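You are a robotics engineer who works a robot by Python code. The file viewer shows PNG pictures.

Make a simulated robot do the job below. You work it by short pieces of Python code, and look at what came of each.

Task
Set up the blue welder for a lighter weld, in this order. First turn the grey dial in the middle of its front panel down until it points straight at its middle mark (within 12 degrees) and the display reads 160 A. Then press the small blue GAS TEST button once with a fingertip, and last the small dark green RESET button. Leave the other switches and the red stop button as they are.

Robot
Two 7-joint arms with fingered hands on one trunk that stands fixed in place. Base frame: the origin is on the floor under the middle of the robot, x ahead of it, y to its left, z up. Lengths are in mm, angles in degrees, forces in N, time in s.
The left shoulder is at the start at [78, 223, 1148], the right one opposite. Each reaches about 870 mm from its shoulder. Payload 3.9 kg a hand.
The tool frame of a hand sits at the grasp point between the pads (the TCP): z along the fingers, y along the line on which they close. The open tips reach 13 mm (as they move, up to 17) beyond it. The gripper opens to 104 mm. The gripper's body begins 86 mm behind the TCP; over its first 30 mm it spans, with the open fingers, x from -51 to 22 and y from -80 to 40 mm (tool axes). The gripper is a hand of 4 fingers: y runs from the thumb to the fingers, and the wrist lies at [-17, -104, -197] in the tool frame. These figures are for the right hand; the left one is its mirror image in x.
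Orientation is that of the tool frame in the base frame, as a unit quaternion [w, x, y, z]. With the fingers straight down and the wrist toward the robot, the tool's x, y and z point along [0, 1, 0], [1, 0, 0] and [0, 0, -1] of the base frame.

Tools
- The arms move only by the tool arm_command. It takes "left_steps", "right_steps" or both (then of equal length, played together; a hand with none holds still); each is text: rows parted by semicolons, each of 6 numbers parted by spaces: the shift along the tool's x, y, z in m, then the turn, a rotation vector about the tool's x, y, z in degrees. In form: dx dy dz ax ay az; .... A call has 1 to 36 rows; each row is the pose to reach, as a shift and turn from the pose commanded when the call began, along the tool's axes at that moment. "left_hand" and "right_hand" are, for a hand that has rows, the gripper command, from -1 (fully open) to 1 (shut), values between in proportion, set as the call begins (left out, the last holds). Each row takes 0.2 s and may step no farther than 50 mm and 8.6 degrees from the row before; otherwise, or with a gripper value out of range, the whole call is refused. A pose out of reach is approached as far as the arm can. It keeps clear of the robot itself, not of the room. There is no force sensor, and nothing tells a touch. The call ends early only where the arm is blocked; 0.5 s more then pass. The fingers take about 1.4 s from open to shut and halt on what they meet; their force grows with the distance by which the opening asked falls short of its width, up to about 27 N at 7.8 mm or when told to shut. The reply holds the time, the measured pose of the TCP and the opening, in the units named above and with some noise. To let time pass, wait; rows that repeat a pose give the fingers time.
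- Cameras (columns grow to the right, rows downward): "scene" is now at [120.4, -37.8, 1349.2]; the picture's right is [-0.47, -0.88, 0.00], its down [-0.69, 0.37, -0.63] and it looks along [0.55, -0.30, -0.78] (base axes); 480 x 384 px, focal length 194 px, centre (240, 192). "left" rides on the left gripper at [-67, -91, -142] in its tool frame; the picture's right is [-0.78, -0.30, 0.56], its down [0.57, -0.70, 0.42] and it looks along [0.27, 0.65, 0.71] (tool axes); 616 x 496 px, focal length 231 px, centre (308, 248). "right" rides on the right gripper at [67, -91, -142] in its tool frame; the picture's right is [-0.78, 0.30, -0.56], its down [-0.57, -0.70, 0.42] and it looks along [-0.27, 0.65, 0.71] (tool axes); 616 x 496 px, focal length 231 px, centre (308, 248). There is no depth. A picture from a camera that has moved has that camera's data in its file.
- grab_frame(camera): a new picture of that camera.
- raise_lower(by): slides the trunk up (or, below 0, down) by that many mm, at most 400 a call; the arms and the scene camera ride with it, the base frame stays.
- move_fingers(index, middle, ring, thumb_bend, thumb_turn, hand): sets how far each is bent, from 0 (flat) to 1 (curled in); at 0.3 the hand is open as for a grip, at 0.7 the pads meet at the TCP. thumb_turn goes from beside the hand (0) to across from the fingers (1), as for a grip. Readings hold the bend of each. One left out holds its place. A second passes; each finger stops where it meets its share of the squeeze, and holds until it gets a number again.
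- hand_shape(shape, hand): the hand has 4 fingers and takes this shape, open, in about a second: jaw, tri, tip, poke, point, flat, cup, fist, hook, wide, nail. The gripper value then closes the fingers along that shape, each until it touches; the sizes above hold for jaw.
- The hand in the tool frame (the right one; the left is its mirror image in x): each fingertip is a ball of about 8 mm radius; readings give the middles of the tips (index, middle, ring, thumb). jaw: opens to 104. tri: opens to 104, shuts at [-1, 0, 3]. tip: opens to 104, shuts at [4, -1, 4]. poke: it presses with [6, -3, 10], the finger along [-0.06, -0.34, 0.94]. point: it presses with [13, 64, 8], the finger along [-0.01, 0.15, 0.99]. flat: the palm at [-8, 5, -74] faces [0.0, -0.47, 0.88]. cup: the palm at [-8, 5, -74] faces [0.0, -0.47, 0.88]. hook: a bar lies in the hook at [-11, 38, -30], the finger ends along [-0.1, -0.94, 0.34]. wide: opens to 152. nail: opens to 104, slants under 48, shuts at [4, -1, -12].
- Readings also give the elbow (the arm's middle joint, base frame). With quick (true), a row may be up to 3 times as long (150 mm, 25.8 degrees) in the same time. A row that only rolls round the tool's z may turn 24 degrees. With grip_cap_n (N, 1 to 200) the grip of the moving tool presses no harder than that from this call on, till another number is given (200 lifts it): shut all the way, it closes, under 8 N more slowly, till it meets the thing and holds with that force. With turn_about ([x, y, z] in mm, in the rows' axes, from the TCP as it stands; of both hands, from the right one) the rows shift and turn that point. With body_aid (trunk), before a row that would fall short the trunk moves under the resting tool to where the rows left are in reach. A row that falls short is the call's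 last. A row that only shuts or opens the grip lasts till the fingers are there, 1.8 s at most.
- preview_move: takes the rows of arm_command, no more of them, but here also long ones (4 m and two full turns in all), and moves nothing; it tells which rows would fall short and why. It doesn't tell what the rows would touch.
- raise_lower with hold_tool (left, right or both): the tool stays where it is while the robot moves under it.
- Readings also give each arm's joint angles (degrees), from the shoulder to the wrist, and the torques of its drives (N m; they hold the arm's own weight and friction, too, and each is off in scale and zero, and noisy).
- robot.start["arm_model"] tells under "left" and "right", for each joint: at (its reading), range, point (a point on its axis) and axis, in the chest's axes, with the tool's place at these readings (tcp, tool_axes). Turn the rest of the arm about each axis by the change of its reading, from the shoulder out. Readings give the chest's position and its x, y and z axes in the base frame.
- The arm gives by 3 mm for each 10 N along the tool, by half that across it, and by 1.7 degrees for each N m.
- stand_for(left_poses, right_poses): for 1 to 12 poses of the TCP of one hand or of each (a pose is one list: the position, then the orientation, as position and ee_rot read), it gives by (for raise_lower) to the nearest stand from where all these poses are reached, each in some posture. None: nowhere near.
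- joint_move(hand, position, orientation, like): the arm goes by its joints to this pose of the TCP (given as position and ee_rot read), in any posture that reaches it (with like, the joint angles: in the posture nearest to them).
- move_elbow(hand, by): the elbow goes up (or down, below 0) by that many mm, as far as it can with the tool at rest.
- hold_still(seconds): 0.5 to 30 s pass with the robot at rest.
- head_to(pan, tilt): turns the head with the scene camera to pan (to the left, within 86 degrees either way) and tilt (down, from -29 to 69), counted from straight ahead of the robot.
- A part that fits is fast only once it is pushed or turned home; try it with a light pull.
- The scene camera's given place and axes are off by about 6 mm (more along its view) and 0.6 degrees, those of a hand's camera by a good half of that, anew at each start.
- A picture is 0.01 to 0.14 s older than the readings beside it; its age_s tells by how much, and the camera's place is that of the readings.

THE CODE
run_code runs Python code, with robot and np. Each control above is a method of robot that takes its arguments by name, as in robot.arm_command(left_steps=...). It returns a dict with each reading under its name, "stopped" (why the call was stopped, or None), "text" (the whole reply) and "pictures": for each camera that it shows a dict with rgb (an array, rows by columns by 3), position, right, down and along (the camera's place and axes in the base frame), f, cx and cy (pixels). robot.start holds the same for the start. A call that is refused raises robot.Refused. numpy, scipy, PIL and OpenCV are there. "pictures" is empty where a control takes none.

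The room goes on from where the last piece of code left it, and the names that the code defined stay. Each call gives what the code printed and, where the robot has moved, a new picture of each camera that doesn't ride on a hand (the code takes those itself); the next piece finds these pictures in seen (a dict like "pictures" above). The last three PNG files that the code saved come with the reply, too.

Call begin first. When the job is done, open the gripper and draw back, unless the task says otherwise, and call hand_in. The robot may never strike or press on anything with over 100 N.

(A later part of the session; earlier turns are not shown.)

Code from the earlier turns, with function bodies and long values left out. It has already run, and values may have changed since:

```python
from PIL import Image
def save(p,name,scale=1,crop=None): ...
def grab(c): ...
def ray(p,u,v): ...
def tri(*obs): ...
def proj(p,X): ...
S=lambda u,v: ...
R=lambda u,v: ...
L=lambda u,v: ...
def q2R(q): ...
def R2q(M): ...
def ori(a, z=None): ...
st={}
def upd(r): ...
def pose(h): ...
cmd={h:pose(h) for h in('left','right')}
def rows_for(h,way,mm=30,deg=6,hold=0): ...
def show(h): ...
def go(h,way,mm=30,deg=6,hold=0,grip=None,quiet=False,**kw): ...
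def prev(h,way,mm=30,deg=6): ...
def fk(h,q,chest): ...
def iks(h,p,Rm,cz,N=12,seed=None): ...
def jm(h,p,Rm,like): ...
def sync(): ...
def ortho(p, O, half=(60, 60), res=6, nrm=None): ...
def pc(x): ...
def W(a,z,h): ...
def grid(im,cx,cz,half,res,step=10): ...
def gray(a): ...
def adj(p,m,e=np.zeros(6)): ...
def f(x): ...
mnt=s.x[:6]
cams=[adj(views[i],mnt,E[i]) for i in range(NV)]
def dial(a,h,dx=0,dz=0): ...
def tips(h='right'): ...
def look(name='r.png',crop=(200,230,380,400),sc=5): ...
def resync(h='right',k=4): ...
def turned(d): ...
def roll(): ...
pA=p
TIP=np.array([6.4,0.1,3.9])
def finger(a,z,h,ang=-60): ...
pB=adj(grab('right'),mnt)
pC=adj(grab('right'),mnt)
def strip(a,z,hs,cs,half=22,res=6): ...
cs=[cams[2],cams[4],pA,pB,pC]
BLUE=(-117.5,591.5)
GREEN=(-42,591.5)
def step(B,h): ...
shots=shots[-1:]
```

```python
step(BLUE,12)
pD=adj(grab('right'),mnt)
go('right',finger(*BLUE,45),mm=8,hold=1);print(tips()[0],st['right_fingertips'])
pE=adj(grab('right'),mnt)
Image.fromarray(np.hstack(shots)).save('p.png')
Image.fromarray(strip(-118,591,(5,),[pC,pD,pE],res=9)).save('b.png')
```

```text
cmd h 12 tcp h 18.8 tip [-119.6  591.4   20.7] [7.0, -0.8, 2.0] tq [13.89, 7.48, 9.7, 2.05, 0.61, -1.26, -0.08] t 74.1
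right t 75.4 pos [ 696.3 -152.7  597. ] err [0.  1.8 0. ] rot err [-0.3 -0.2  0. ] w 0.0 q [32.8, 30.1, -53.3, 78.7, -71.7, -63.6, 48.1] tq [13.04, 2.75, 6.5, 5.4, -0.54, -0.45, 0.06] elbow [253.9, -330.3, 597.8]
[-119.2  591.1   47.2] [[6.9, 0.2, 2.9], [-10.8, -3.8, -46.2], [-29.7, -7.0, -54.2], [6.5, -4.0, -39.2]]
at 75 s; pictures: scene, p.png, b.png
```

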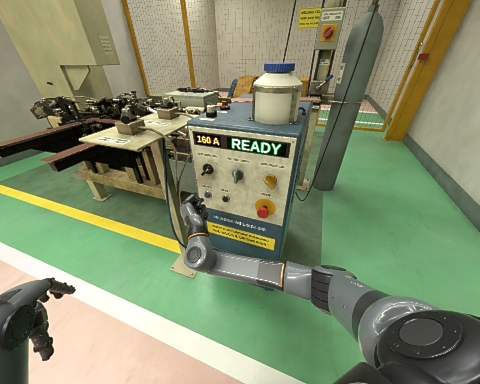

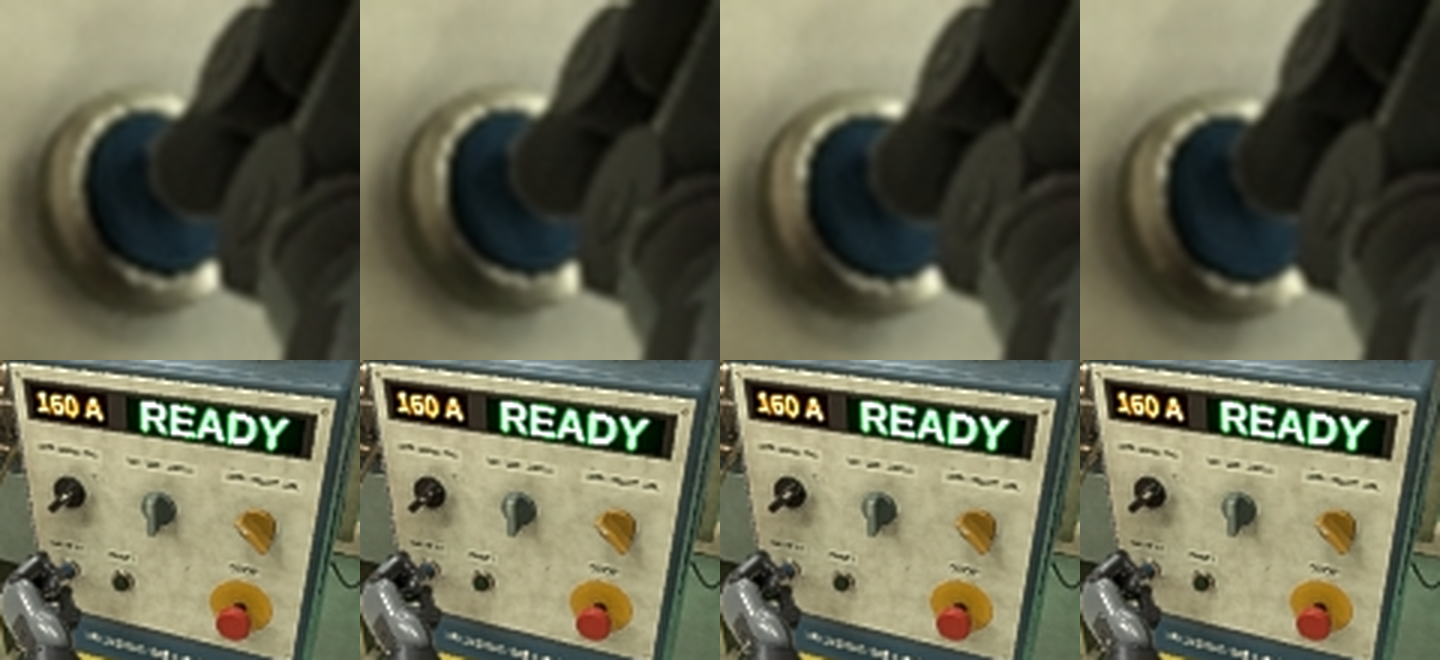

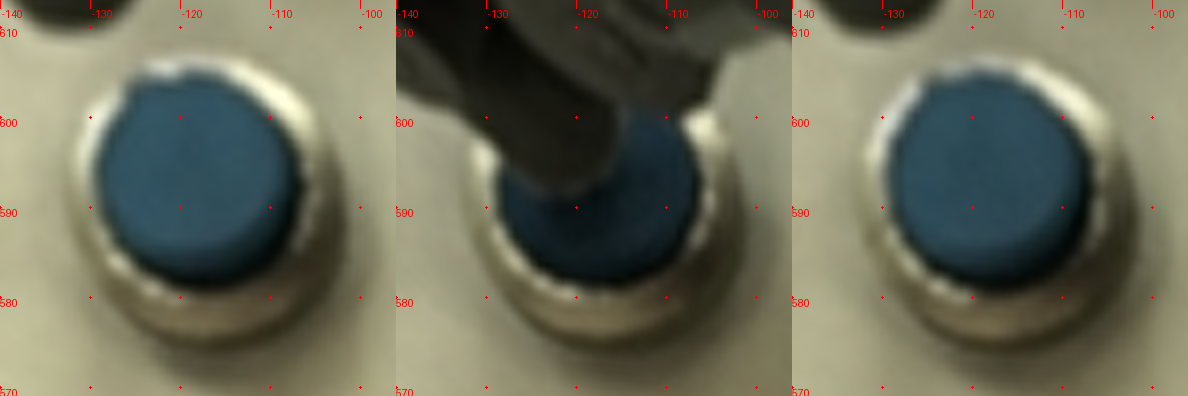

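```python
cmd['right']=pose('right')
go('right',[finger(*BLUE,50),finger(*GREEN,50),finger(*GREEN,33)],mm=15,hold=1);print(tips()[0])
cmd['right']=pose('right')
pF=adj(grab('right'),mnt)
shots=[]
for h in (28,24,21): step(GREEN,h)
Image.fromarray(np.hstack(shots)).save('p.png')
```

```text
right t 77.6 pos [ 650.7 -217.   597.7] err [-0.3 -0.8  0.7] rot err [-0.1  0.3 -0.1] w 0.0 q [23.1, 41.8, -50.0, 92.5, -71.6, -62.9, 49.0] tq [11.21, 5.34, 6.9, 5.64, -0.52, -0.35, 0.06] elbow [200.8, -389.1, 601.6]
[-41.5 591.8  33.7]
cmd h 28 tcp h 26.8 tip [-42.8 591.9  27.8] [6.9, 0.2, 2.9] tq [11.43, 4.47, 6.83, 5.38, -0.51, -0.33, 0.07] t 78.6
cmd h 24 tcp h 23.2 tip [-41.9 591.   24.2] [6.9, 0.2, 2.9] tq [11.59, 5.5, 6.96, 5.52, -0.5, -0.33, 0.11] t 79.3
cmd h 21 tcp h 21.2 tip [-42.2 590.5  22.2] [6.9, 0.2, 2.9] tq [11.62, 6.41, 8.02, 5.2, -0.33, -0.65, 0.0] t 80.2
at 80 s; pictures: scene, p.png
```

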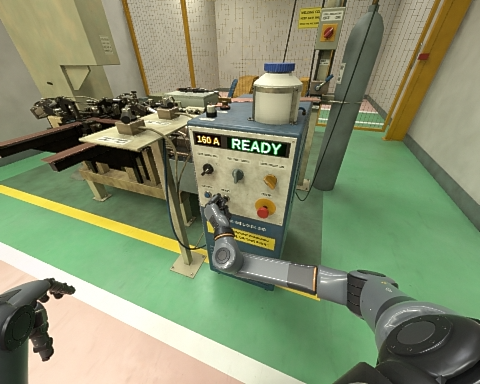

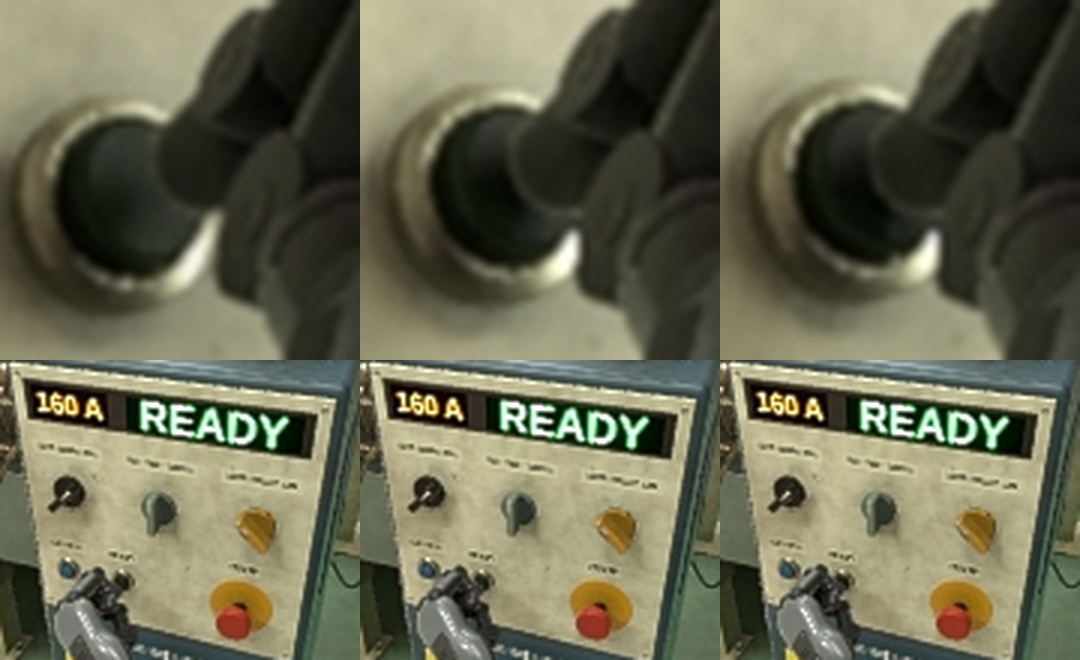

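```python
shots=shots[-1:]
for h in (18,16,14): step(GREEN,h)
pG=adj(grab('right'),mnt)
Image.fromarray(np.hstack(shots)).save('p.png')
Image.fromarray(np.clip(255*(strip(-42,591,(5,),[pF,pG],res=9)/255.)**0.6,0,255).astype(np.uint8)).save('g.png')
```

```text
cmd h 18 tcp h 19.4 tip [-42.  592.3  20.4] [6.9, 0.2, 2.9] tq [11.54, 6.53, 8.07, 4.51, -0.06, -0.69, 0.0] t 80.9
cmd h 16 tcp h 18.5 tip [-41.7 593.1  19. ] [6.5, -0.6, 3.4] tq [11.48, 6.56, 8.54, 3.97, 0.17, -0.86, -0.05] t 81.5
cmd h 14 tcp h 18.6 tip [-43.  593.8  20.1] [6.4, 0.8, 2.4] tq [11.69, 7.66, 9.22, 2.05, 0.69, -0.87, 0.01] t 81.9
at 82 s; pictures: scene, p.png, g.png
```

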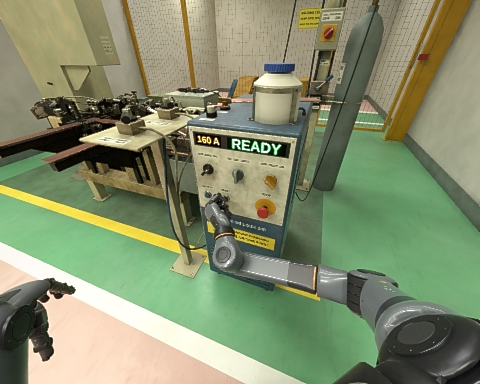

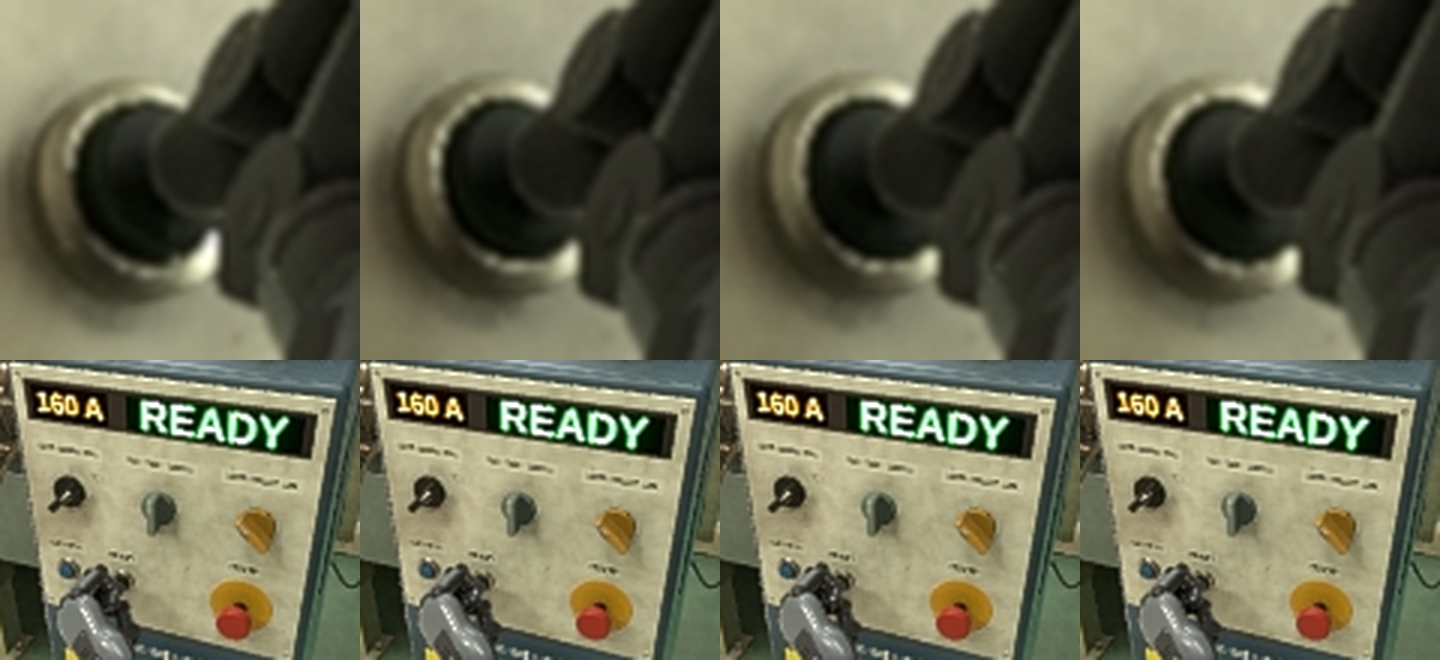

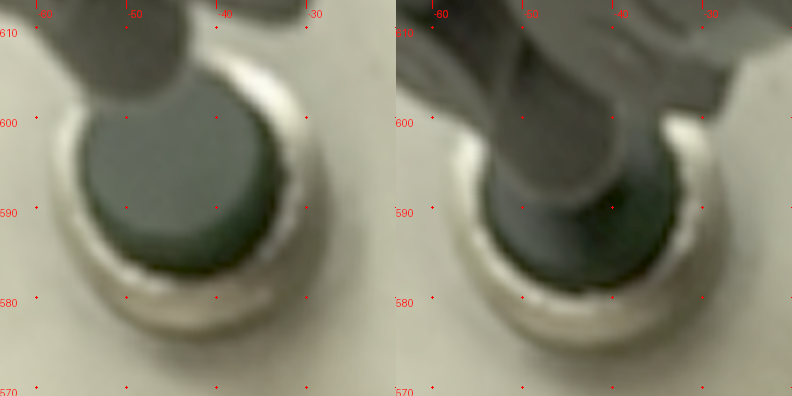

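```python
go('right',finger(*GREEN,60),mm=10)
cmd['right']=pose('right')
go('right',[finger(-42,620,130),finger(-30,790,150)],mm=25)
upd(robot.hand_shape(shape='jaw',hand='right'))
go('right',cmd['right'],grip=-1,hold=3,grip_cap_n=200)
p=adj(grab('right'),mnt)
Image.fromarray(ortho(p,W(7,685,0),(180,170),3)).save('o.png')
Image.fromarray(grid(ortho(p,W(8,715,28.7),(45,50),6),8,715,(45,50),6)).save('d.png')
go('right',(W(-30,640,190),ori(-60)),mm=25)
ps=grab('scene'); save(ps,'s.png',6,(165,55,325,245))
```

```text
right t 83.3 pos [ 631.5 -197.8  597.5] err [-0.5 -0.8  0.5] rot err [ 0.2  0.  -0.2] w 0.0 q [22.3, 40.2, -51.7, 95.1, -72.0, -66.2, 45.8] tq [10.31, 4.63, 6.69, 5.82, -0.57, -0.39, 0.04] elbow [198.4, -381.1, 594.1]
right t 85.9 pos [ 559.2 -140.   795.7] err [-1.   1.4  0.2] rot err [ 0.3 -0.3  0.3] w 0.0 q [28.7, 32.8, -45.1, 123.6, -56.1, -75.7, 6.3] tq [9.96, 1.65, 5.68, 5.05, -0.93, 0.32, 0.1] elbow [234.1, -348.9, 593.8]
right t 87.8 pos [ 559.1 -141.   795.3] err [-1.1  0.4 -0.2] rot err [ 0.2 -0.3  0.6] w 103.2 q [28.6, 32.8, -45.1, 123.5, -56.3, -75.6, 6.4] tq [10.15, 1.72, 5.8, 5.34, -0.87, 0.34, 0.08] elbow [234.1, -348.9, 593.8]
right t 89.7 pos [ 536.8 -112.1  639.6] err [-0.3  1.4 -0.4] rot err [ 0.1 -0.2  0.4] w 103.2 q [19.1, 32.4, -58.2, 109.5, -75.6, -77.5, 29.0] tq [8.2, 1.24, 5.47, 7.14, -0.75, 0.03, 0.05] elbow [181.3, -349.0, 569.6]
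at 90 s; pictures: scene, o.png, d.png, s.png
```

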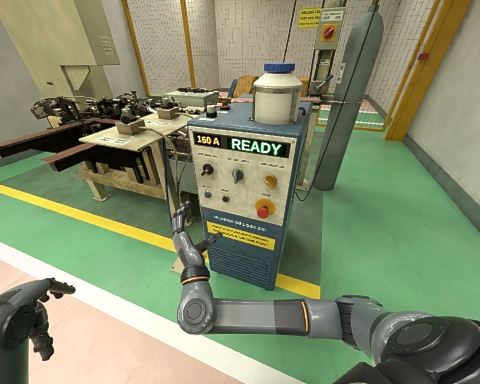

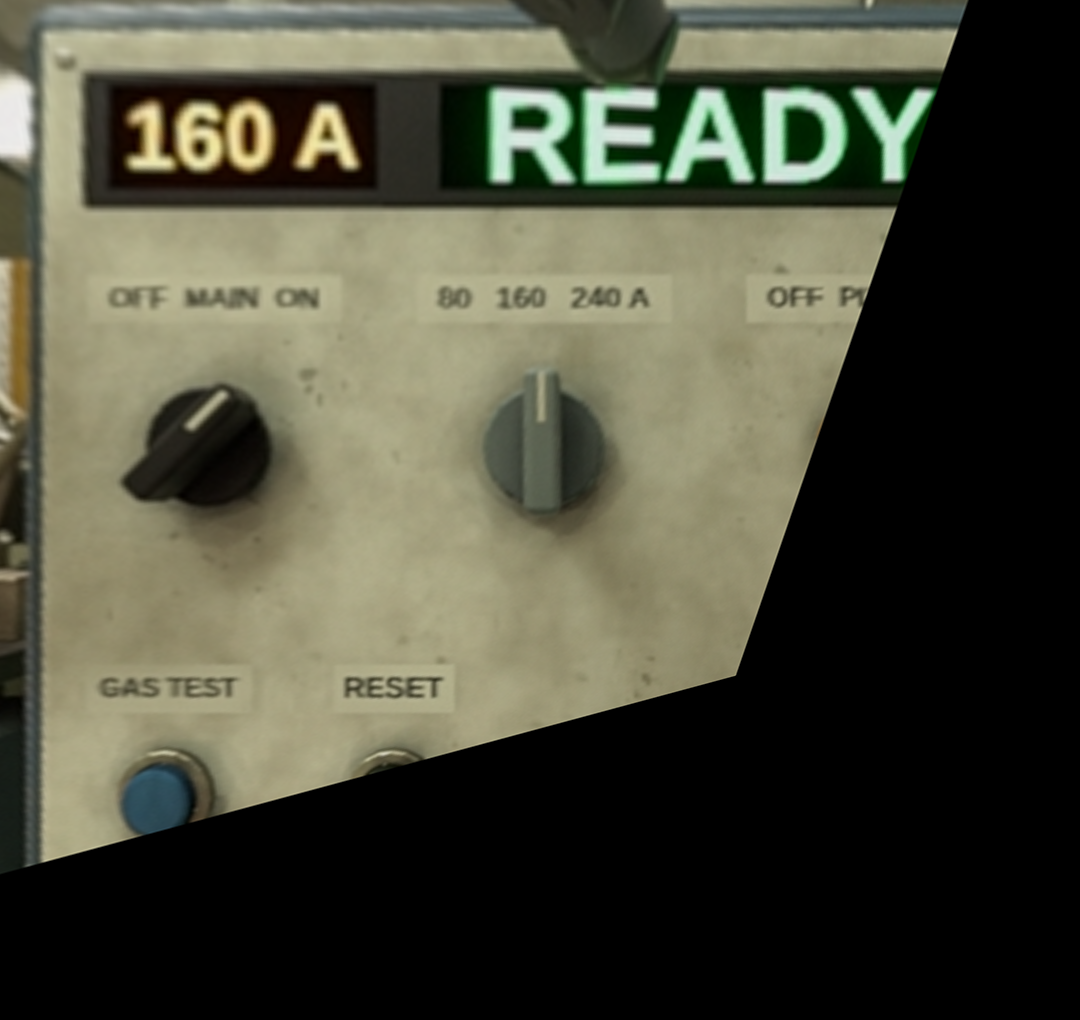

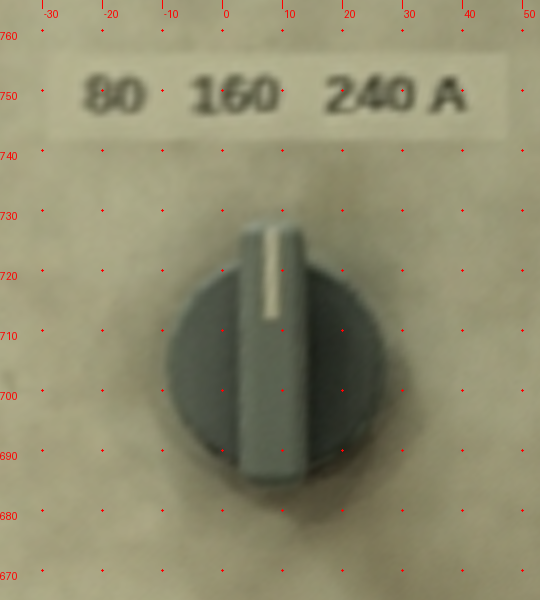

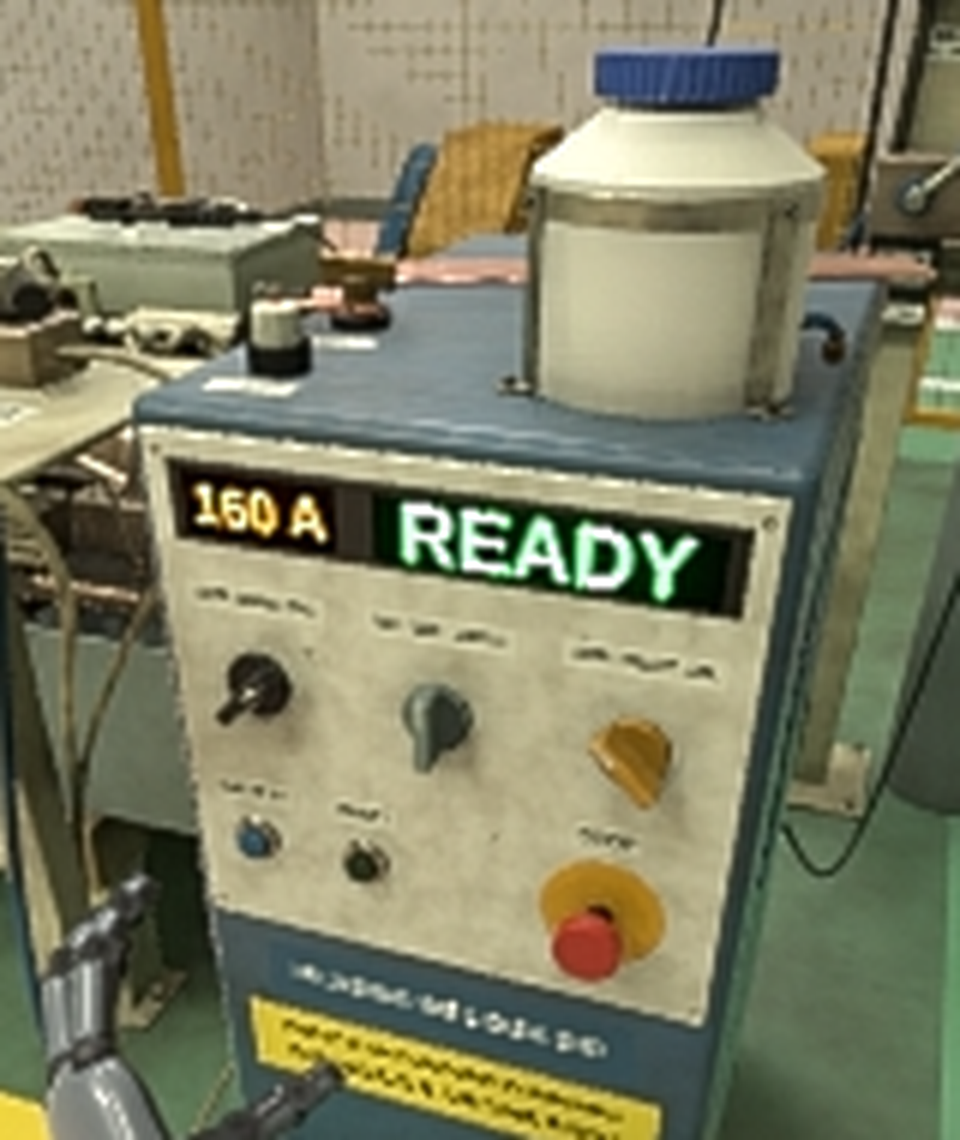

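Request:
hand_in()

```text
Handed in.
```

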